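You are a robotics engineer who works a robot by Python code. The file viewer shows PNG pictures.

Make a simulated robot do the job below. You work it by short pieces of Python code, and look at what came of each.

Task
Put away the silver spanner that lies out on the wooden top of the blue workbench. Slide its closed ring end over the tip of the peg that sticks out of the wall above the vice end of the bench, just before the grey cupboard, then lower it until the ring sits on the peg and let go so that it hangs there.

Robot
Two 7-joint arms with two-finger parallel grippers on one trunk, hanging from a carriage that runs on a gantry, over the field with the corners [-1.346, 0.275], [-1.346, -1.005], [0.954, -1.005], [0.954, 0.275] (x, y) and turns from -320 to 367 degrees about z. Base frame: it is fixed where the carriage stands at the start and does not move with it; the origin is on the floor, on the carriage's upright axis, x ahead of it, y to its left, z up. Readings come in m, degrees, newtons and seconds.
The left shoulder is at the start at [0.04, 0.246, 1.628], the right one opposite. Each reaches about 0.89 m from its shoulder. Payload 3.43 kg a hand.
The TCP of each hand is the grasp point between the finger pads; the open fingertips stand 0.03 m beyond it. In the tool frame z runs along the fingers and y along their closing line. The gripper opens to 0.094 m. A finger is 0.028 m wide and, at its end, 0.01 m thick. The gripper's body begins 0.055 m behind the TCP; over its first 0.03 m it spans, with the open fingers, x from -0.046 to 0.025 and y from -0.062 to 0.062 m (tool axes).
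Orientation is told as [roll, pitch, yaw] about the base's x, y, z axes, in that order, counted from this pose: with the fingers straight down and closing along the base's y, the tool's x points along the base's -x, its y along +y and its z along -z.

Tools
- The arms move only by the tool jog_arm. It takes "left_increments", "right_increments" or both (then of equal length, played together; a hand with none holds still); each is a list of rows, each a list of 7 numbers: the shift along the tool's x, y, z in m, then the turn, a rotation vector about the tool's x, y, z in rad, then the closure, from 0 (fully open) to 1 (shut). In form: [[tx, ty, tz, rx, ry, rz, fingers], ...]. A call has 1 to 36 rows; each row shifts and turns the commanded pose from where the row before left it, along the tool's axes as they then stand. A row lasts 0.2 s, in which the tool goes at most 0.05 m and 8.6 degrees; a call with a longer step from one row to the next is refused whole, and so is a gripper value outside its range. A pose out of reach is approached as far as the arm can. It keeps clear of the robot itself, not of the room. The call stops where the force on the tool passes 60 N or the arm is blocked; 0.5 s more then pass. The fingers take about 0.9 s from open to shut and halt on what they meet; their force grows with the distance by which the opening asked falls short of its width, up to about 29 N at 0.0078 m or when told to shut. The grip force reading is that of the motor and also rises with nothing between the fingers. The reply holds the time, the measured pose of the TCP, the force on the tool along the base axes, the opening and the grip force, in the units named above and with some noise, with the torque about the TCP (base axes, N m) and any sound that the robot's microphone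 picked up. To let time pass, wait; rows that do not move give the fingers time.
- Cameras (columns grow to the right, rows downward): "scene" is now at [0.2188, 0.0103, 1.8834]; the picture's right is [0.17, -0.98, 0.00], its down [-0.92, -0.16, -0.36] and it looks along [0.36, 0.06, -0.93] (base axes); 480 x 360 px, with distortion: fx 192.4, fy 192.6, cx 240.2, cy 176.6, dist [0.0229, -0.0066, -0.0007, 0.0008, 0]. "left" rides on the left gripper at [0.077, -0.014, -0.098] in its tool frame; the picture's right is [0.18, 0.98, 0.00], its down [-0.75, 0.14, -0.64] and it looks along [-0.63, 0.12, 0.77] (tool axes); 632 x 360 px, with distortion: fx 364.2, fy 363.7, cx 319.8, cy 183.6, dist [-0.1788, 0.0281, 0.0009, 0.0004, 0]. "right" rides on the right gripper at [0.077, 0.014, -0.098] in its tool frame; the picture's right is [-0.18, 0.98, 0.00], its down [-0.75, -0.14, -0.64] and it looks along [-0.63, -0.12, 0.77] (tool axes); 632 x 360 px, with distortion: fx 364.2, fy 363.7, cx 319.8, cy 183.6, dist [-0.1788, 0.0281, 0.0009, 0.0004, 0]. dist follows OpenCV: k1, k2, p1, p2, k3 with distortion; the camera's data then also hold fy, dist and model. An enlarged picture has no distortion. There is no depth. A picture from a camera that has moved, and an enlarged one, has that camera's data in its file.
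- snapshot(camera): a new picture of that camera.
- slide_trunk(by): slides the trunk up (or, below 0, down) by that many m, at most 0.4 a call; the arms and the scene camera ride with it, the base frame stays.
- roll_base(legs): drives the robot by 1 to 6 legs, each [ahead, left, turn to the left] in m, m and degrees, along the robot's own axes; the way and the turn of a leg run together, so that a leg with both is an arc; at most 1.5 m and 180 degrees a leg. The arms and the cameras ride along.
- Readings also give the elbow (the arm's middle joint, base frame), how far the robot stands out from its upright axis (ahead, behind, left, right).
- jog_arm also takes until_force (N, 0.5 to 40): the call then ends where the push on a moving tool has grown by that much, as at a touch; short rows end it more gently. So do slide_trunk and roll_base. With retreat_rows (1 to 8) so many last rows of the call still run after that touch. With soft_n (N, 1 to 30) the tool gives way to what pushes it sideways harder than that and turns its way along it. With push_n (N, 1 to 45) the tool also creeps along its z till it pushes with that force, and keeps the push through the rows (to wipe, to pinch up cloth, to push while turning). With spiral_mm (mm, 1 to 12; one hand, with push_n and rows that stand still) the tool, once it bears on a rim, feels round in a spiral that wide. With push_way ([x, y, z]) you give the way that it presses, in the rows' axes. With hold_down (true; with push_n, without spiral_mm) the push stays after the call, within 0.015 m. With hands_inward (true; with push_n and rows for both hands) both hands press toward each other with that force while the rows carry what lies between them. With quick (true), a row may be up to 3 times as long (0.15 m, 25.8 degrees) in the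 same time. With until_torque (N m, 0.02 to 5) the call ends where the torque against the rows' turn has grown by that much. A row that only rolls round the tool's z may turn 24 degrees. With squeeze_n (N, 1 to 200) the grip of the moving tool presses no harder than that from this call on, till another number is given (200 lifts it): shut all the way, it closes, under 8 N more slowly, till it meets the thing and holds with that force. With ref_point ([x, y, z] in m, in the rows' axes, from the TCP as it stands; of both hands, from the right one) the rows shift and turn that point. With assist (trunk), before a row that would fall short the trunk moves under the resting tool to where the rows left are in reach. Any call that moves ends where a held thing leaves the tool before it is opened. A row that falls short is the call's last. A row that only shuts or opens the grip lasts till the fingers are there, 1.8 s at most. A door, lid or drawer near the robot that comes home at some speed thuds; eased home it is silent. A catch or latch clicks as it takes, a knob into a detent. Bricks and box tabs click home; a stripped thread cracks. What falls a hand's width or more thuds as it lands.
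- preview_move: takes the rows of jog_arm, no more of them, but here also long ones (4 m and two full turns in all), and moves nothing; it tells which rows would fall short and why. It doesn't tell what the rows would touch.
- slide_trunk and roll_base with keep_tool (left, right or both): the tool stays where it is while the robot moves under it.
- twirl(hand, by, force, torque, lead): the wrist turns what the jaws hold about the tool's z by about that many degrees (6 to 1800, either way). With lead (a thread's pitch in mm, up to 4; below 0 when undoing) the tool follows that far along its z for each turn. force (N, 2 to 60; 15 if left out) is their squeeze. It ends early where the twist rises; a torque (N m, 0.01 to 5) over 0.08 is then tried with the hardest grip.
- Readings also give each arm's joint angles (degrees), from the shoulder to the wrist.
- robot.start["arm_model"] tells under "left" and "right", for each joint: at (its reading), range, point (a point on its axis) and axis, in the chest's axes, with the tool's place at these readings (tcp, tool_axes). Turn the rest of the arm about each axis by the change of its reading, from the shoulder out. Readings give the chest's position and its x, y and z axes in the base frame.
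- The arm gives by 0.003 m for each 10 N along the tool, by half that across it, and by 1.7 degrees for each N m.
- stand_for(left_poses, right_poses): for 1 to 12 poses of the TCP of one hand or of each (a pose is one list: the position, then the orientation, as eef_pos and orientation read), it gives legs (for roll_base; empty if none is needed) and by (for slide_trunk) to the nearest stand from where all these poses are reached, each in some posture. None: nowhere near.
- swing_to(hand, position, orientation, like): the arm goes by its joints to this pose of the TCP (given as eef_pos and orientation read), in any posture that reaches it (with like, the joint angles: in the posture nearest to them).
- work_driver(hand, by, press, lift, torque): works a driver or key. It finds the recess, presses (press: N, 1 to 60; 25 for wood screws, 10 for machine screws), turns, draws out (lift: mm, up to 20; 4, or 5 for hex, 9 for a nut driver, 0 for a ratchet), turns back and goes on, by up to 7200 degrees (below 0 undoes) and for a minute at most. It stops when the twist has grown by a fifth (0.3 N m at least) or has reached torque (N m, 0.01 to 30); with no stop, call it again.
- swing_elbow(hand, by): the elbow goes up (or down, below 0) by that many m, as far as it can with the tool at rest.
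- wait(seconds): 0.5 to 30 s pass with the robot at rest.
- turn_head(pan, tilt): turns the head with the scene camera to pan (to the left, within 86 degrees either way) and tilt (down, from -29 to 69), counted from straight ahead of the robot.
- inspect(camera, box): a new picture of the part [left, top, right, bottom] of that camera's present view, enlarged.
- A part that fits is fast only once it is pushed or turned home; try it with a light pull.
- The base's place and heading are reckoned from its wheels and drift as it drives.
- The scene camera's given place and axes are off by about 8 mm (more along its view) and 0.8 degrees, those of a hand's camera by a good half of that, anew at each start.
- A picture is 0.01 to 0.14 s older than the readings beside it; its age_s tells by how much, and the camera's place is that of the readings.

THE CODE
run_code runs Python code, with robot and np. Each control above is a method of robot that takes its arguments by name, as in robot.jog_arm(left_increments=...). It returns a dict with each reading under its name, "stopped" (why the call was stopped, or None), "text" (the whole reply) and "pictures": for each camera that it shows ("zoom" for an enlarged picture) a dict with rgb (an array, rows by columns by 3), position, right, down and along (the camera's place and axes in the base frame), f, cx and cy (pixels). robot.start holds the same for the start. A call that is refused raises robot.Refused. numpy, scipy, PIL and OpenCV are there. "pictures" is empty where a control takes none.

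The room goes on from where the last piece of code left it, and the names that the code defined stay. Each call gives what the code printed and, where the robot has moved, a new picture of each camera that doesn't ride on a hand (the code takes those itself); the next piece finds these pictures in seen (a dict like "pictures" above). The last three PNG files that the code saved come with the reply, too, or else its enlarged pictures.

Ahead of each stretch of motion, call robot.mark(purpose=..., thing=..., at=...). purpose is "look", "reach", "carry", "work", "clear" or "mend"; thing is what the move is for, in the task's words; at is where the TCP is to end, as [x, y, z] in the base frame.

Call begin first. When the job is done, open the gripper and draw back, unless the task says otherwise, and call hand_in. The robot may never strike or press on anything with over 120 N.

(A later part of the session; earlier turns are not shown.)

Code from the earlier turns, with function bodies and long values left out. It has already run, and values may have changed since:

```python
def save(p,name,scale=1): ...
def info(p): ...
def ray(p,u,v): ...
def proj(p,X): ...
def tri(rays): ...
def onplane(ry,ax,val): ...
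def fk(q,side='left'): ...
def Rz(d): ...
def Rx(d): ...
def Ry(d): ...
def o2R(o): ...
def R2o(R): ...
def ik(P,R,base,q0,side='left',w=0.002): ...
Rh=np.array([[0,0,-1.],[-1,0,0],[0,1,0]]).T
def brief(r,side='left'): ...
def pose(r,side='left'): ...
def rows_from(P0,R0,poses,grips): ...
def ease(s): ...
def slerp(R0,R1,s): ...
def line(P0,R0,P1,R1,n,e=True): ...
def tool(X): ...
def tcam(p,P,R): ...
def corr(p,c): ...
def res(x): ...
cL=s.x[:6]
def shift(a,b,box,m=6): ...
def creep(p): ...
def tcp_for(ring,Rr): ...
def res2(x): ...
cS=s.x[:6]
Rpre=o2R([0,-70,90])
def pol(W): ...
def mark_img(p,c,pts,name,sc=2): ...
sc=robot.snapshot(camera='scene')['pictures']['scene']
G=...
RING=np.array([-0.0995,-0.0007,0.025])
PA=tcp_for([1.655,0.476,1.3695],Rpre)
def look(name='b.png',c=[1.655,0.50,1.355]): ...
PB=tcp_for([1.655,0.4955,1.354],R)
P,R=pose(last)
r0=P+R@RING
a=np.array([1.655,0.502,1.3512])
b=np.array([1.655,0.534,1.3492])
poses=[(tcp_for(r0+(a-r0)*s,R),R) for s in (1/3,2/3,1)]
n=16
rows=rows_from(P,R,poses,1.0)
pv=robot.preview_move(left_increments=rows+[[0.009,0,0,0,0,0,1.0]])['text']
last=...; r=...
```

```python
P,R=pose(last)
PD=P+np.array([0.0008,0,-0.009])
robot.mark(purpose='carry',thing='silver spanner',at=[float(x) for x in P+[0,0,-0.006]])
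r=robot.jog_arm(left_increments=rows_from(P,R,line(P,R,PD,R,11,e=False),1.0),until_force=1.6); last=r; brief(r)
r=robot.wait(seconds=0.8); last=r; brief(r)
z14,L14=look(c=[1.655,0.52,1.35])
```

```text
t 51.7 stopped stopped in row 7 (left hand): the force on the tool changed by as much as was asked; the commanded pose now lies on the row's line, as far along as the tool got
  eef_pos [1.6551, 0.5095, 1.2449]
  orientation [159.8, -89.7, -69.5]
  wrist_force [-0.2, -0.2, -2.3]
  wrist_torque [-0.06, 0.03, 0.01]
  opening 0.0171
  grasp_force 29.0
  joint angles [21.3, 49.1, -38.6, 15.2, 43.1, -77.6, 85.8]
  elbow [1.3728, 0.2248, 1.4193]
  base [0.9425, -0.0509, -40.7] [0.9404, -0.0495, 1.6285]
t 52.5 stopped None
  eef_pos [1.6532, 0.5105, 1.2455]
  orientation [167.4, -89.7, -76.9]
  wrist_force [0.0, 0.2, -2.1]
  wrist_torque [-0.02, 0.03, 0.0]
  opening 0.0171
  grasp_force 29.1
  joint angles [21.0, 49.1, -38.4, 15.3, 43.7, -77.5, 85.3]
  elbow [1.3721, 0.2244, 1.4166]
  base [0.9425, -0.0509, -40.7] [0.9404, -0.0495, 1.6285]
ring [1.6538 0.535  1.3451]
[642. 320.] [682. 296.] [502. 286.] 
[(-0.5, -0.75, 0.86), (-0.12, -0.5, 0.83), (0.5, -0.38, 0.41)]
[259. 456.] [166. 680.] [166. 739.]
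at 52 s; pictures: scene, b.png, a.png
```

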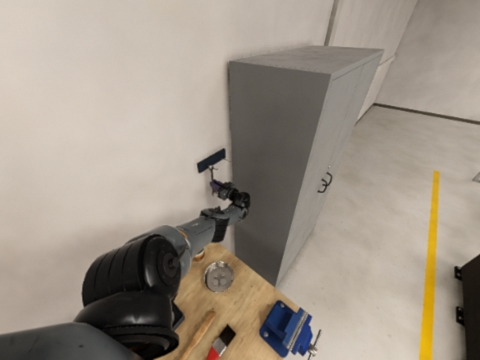

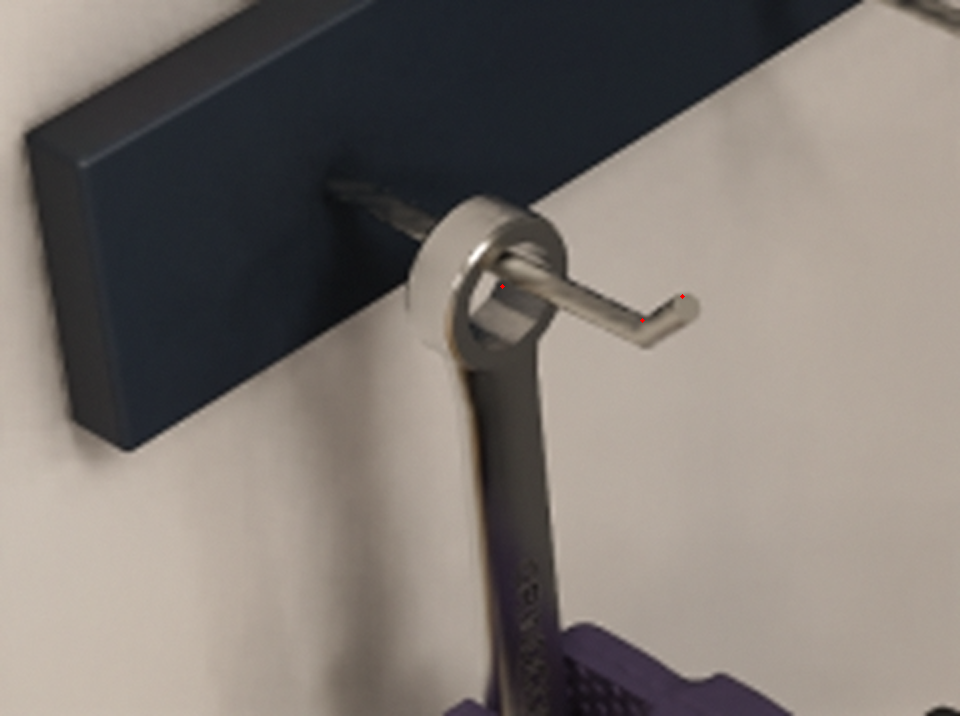

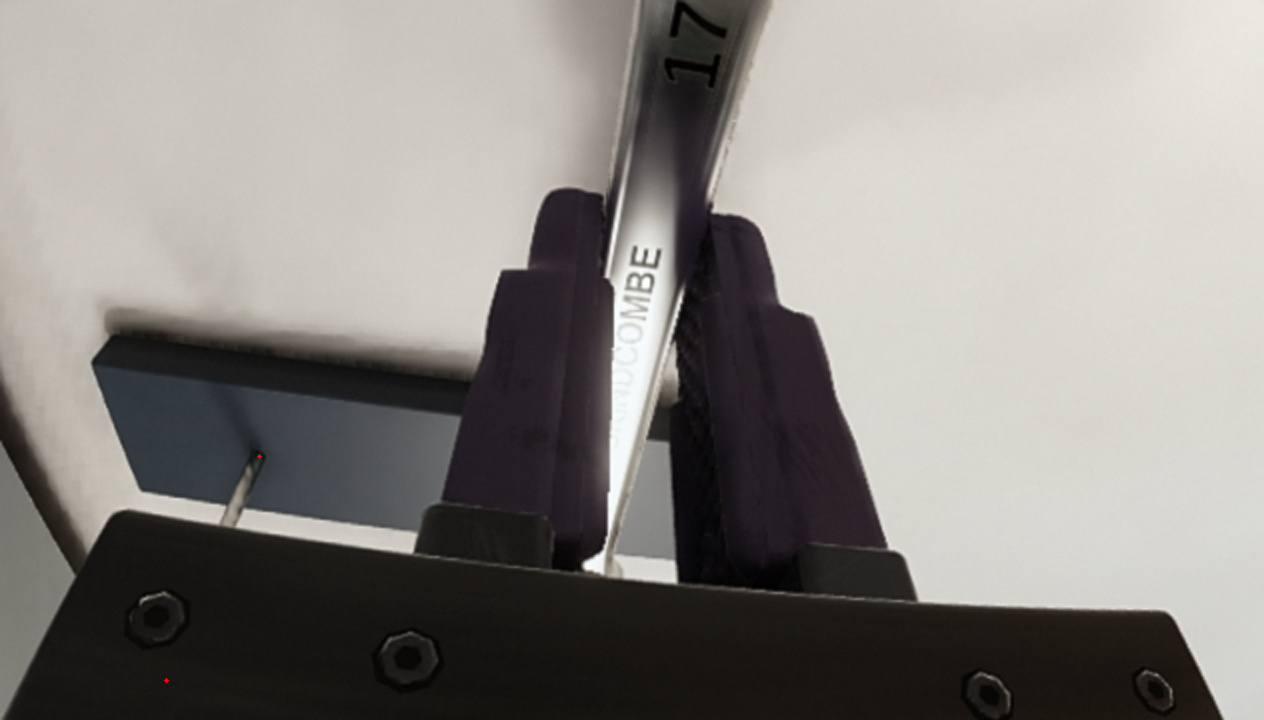

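```python
robot.mark(purpose='carry',thing='silver spanner',at=[1.654,0.510,1.244])
r=robot.jog_arm(left_increments=[[0.0007,0,0,0,0,0,1.0],[0.0006,0,0,0,0,0,1.0]]+[[0,0,0,0,0,0,1.0]]*4); last=r; brief(r)
print([l for l in r['text'].split('\n') if 'mean' in l or 'sound' in l])
z15,L15=look(c=[1.655,0.52,1.35])
```

```text
t 53.7 stopped None
  eef_pos [1.6535, 0.5089, 1.2439]
  orientation [166.2, -89.6, -75.8]
  wrist_force [0.1, -0.1, -2.1]
  wrist_torque [-0.04, -0.01, 0.01]
  opening 0.0171
  grasp_force 29.4
  joint angles [21.0, 49.0, -38.4, 15.4, 44.1, -77.7, 85.1]
  elbow [1.3727, 0.2252, 1.4175]
  base [0.9425, -0.0509, -40.7] [0.9404, -0.0495, 1.6285]
['left_mean force: [0.37, 0.1, -0.98]', 'right_mean force: [0.06, -0.06, 0.09]']
ring [1.6542 0.5332 1.3436]
[642. 321.] [682. 296.] [512. 297.] 
[(-0.5, -0.75, 0.86), (-0.12, -0.5, 0.82), (0.5, -0.38, 0.28)]
[258. 455.] [165. 677.] [164. 736.]
at 54 s; pictures: scene, b.png, a.png
```

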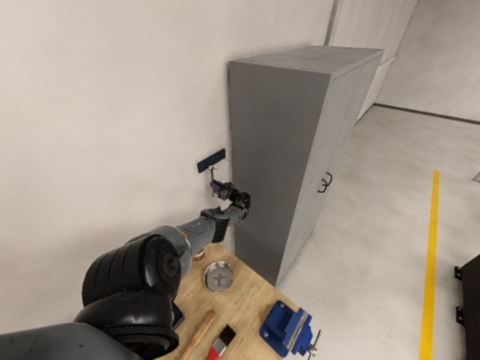

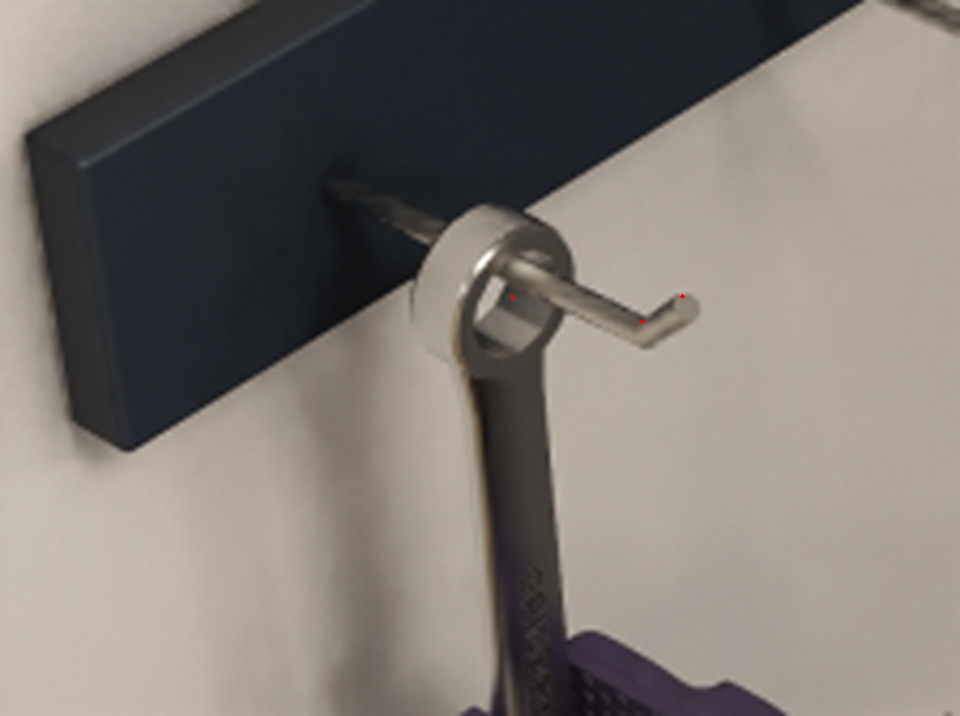

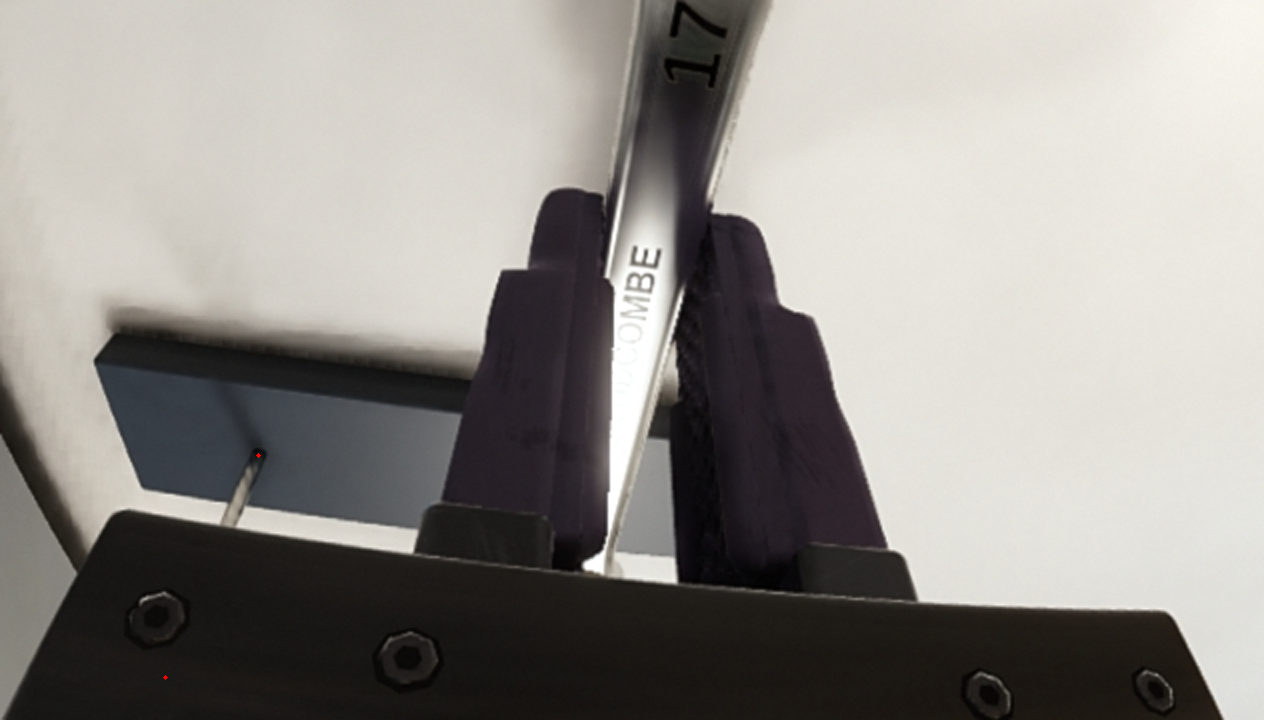

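```python
r=robot.jog_arm(left_increments=[[0.0009,0,0,0,0,0,1.0]]+[[0,0,0,0,0,0,1.0]]*5); last=r; brief(r)
print([l for l in r['text'].split('\n') if 'mean' in l or 'sound' in l])
P,R=pose(last)
PE=np.array([1.63,0.385,1.26]); RE=o2R([0,-80,80])
n=10; poses=[(P,R)]*3
for i in range(1,n+1):
    s=ease(i/n); s2=ease((i-2)/(n-2)); poses.append((P+(PE-P)*np.array([s2,s,s2]),slerp(R,RE,s2)))
rows_out=rows_from(P,R,poses,[0.78,0.65,0.5]+list(np.linspace(0.45,0,n)))
print(robot.preview_move(left_increments=rows_out)['text'])
```

```text
t 55.0 stopped None
  eef_pos [1.6532, 0.5091, 1.2422]
  orientation [165.2, -89.6, -74.8]
  wrist_force [0.5, 0.6, -0.7]
  wrist_torque [-0.03, 0.03, 0.01]
  opening 0.0171
  grasp_force 29.1
  joint angles [21.2, 49.0, -38.6, 15.2, 43.4, -77.6, 85.7]
  elbow [1.3727, 0.2252, 1.4175]
  base [0.9425, -0.0509, -40.7] [0.941, -0.0494, 1.6298]
['left_mean force: [0.17, 0.13, -0.04]', 'right_mean force: [0.03, 0.15, 0.35]']
every row is in reach
at 55 s; pictures: scene
```

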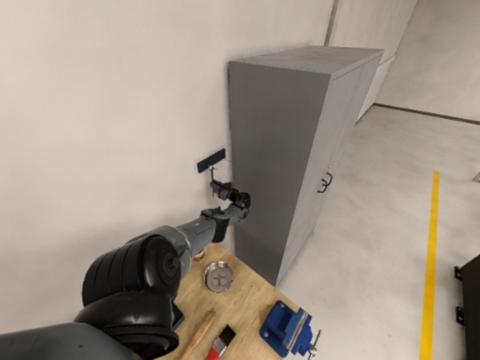

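```python
robot.mark(purpose='clear',thing='silver spanner',at=[float(x) for x in PE])
r=robot.jog_arm(left_increments=rows_out); last=r; brief(r)
print([l for l in r['text'].split('\n') if 'sound' in l or 'hear' in l or 'thud' in l])
r=robot.wait(seconds=2); last=r
print([l for l in r['text'].split('\n') if 'mean' in l or 'sound' in l or 'thud' in l])
u,v=proj(sc,[1.655,0.53,1.26])
zf=robot.inspect(camera='scene',box=[int(u-36),int(v-27),int(u+36),int(v+27)])['pictures']['zoom']; save(zf,'a.png',2)
Lf=robot.snapshot(camera='left')['pictures']['left']; save(Lf,'b.png',2)
```

```text
t 58.7 stopped None
  eef_pos [1.6303, 0.3853, 1.2615]
  orientation [0.6, -79.9, 79.5]
  wrist_force [-0.4, -0.2, 0.0]
  wrist_torque [0.03, 0.0, 0.01]
  opening 0.094
  grasp_force 0.1
  joint angles [19.5, 67.9, -70.8, 63.2, 79.4, -114.0, 65.3]
  elbow [1.3775, 0.3007, 1.4856]
  base [0.9425, -0.0509, -40.7] [0.9405, -0.0497, 1.6294]
[]
['left_mean force: [-0.19, -0.1, 0.0]', 'right_mean force: [-0.25, -0.02, -0.15]']
at 61 s; pictures: scene, a.png, b.png
```

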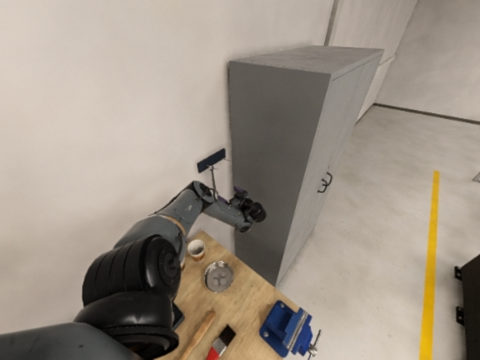

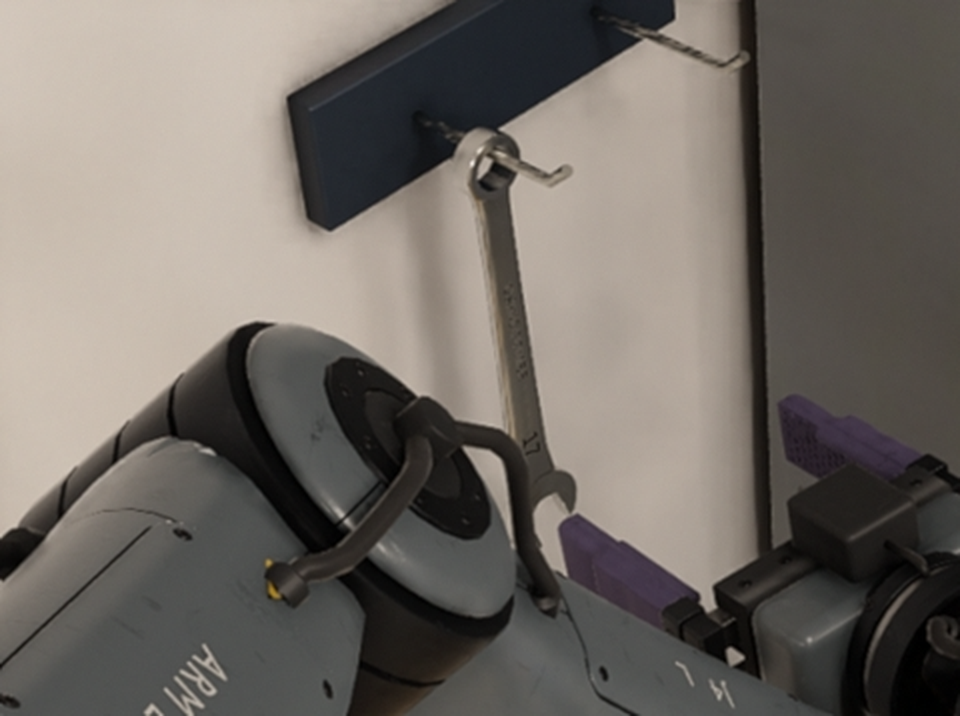

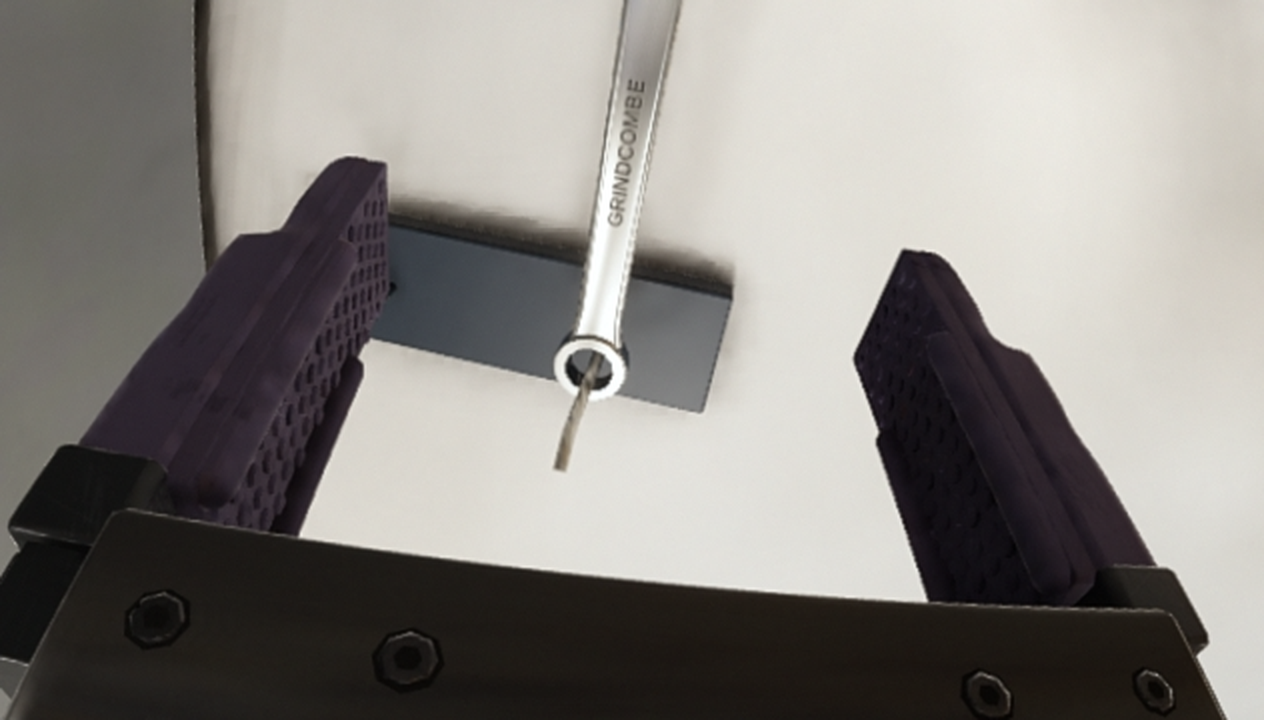

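Request:
hand_in()

```text
Handed in.
```

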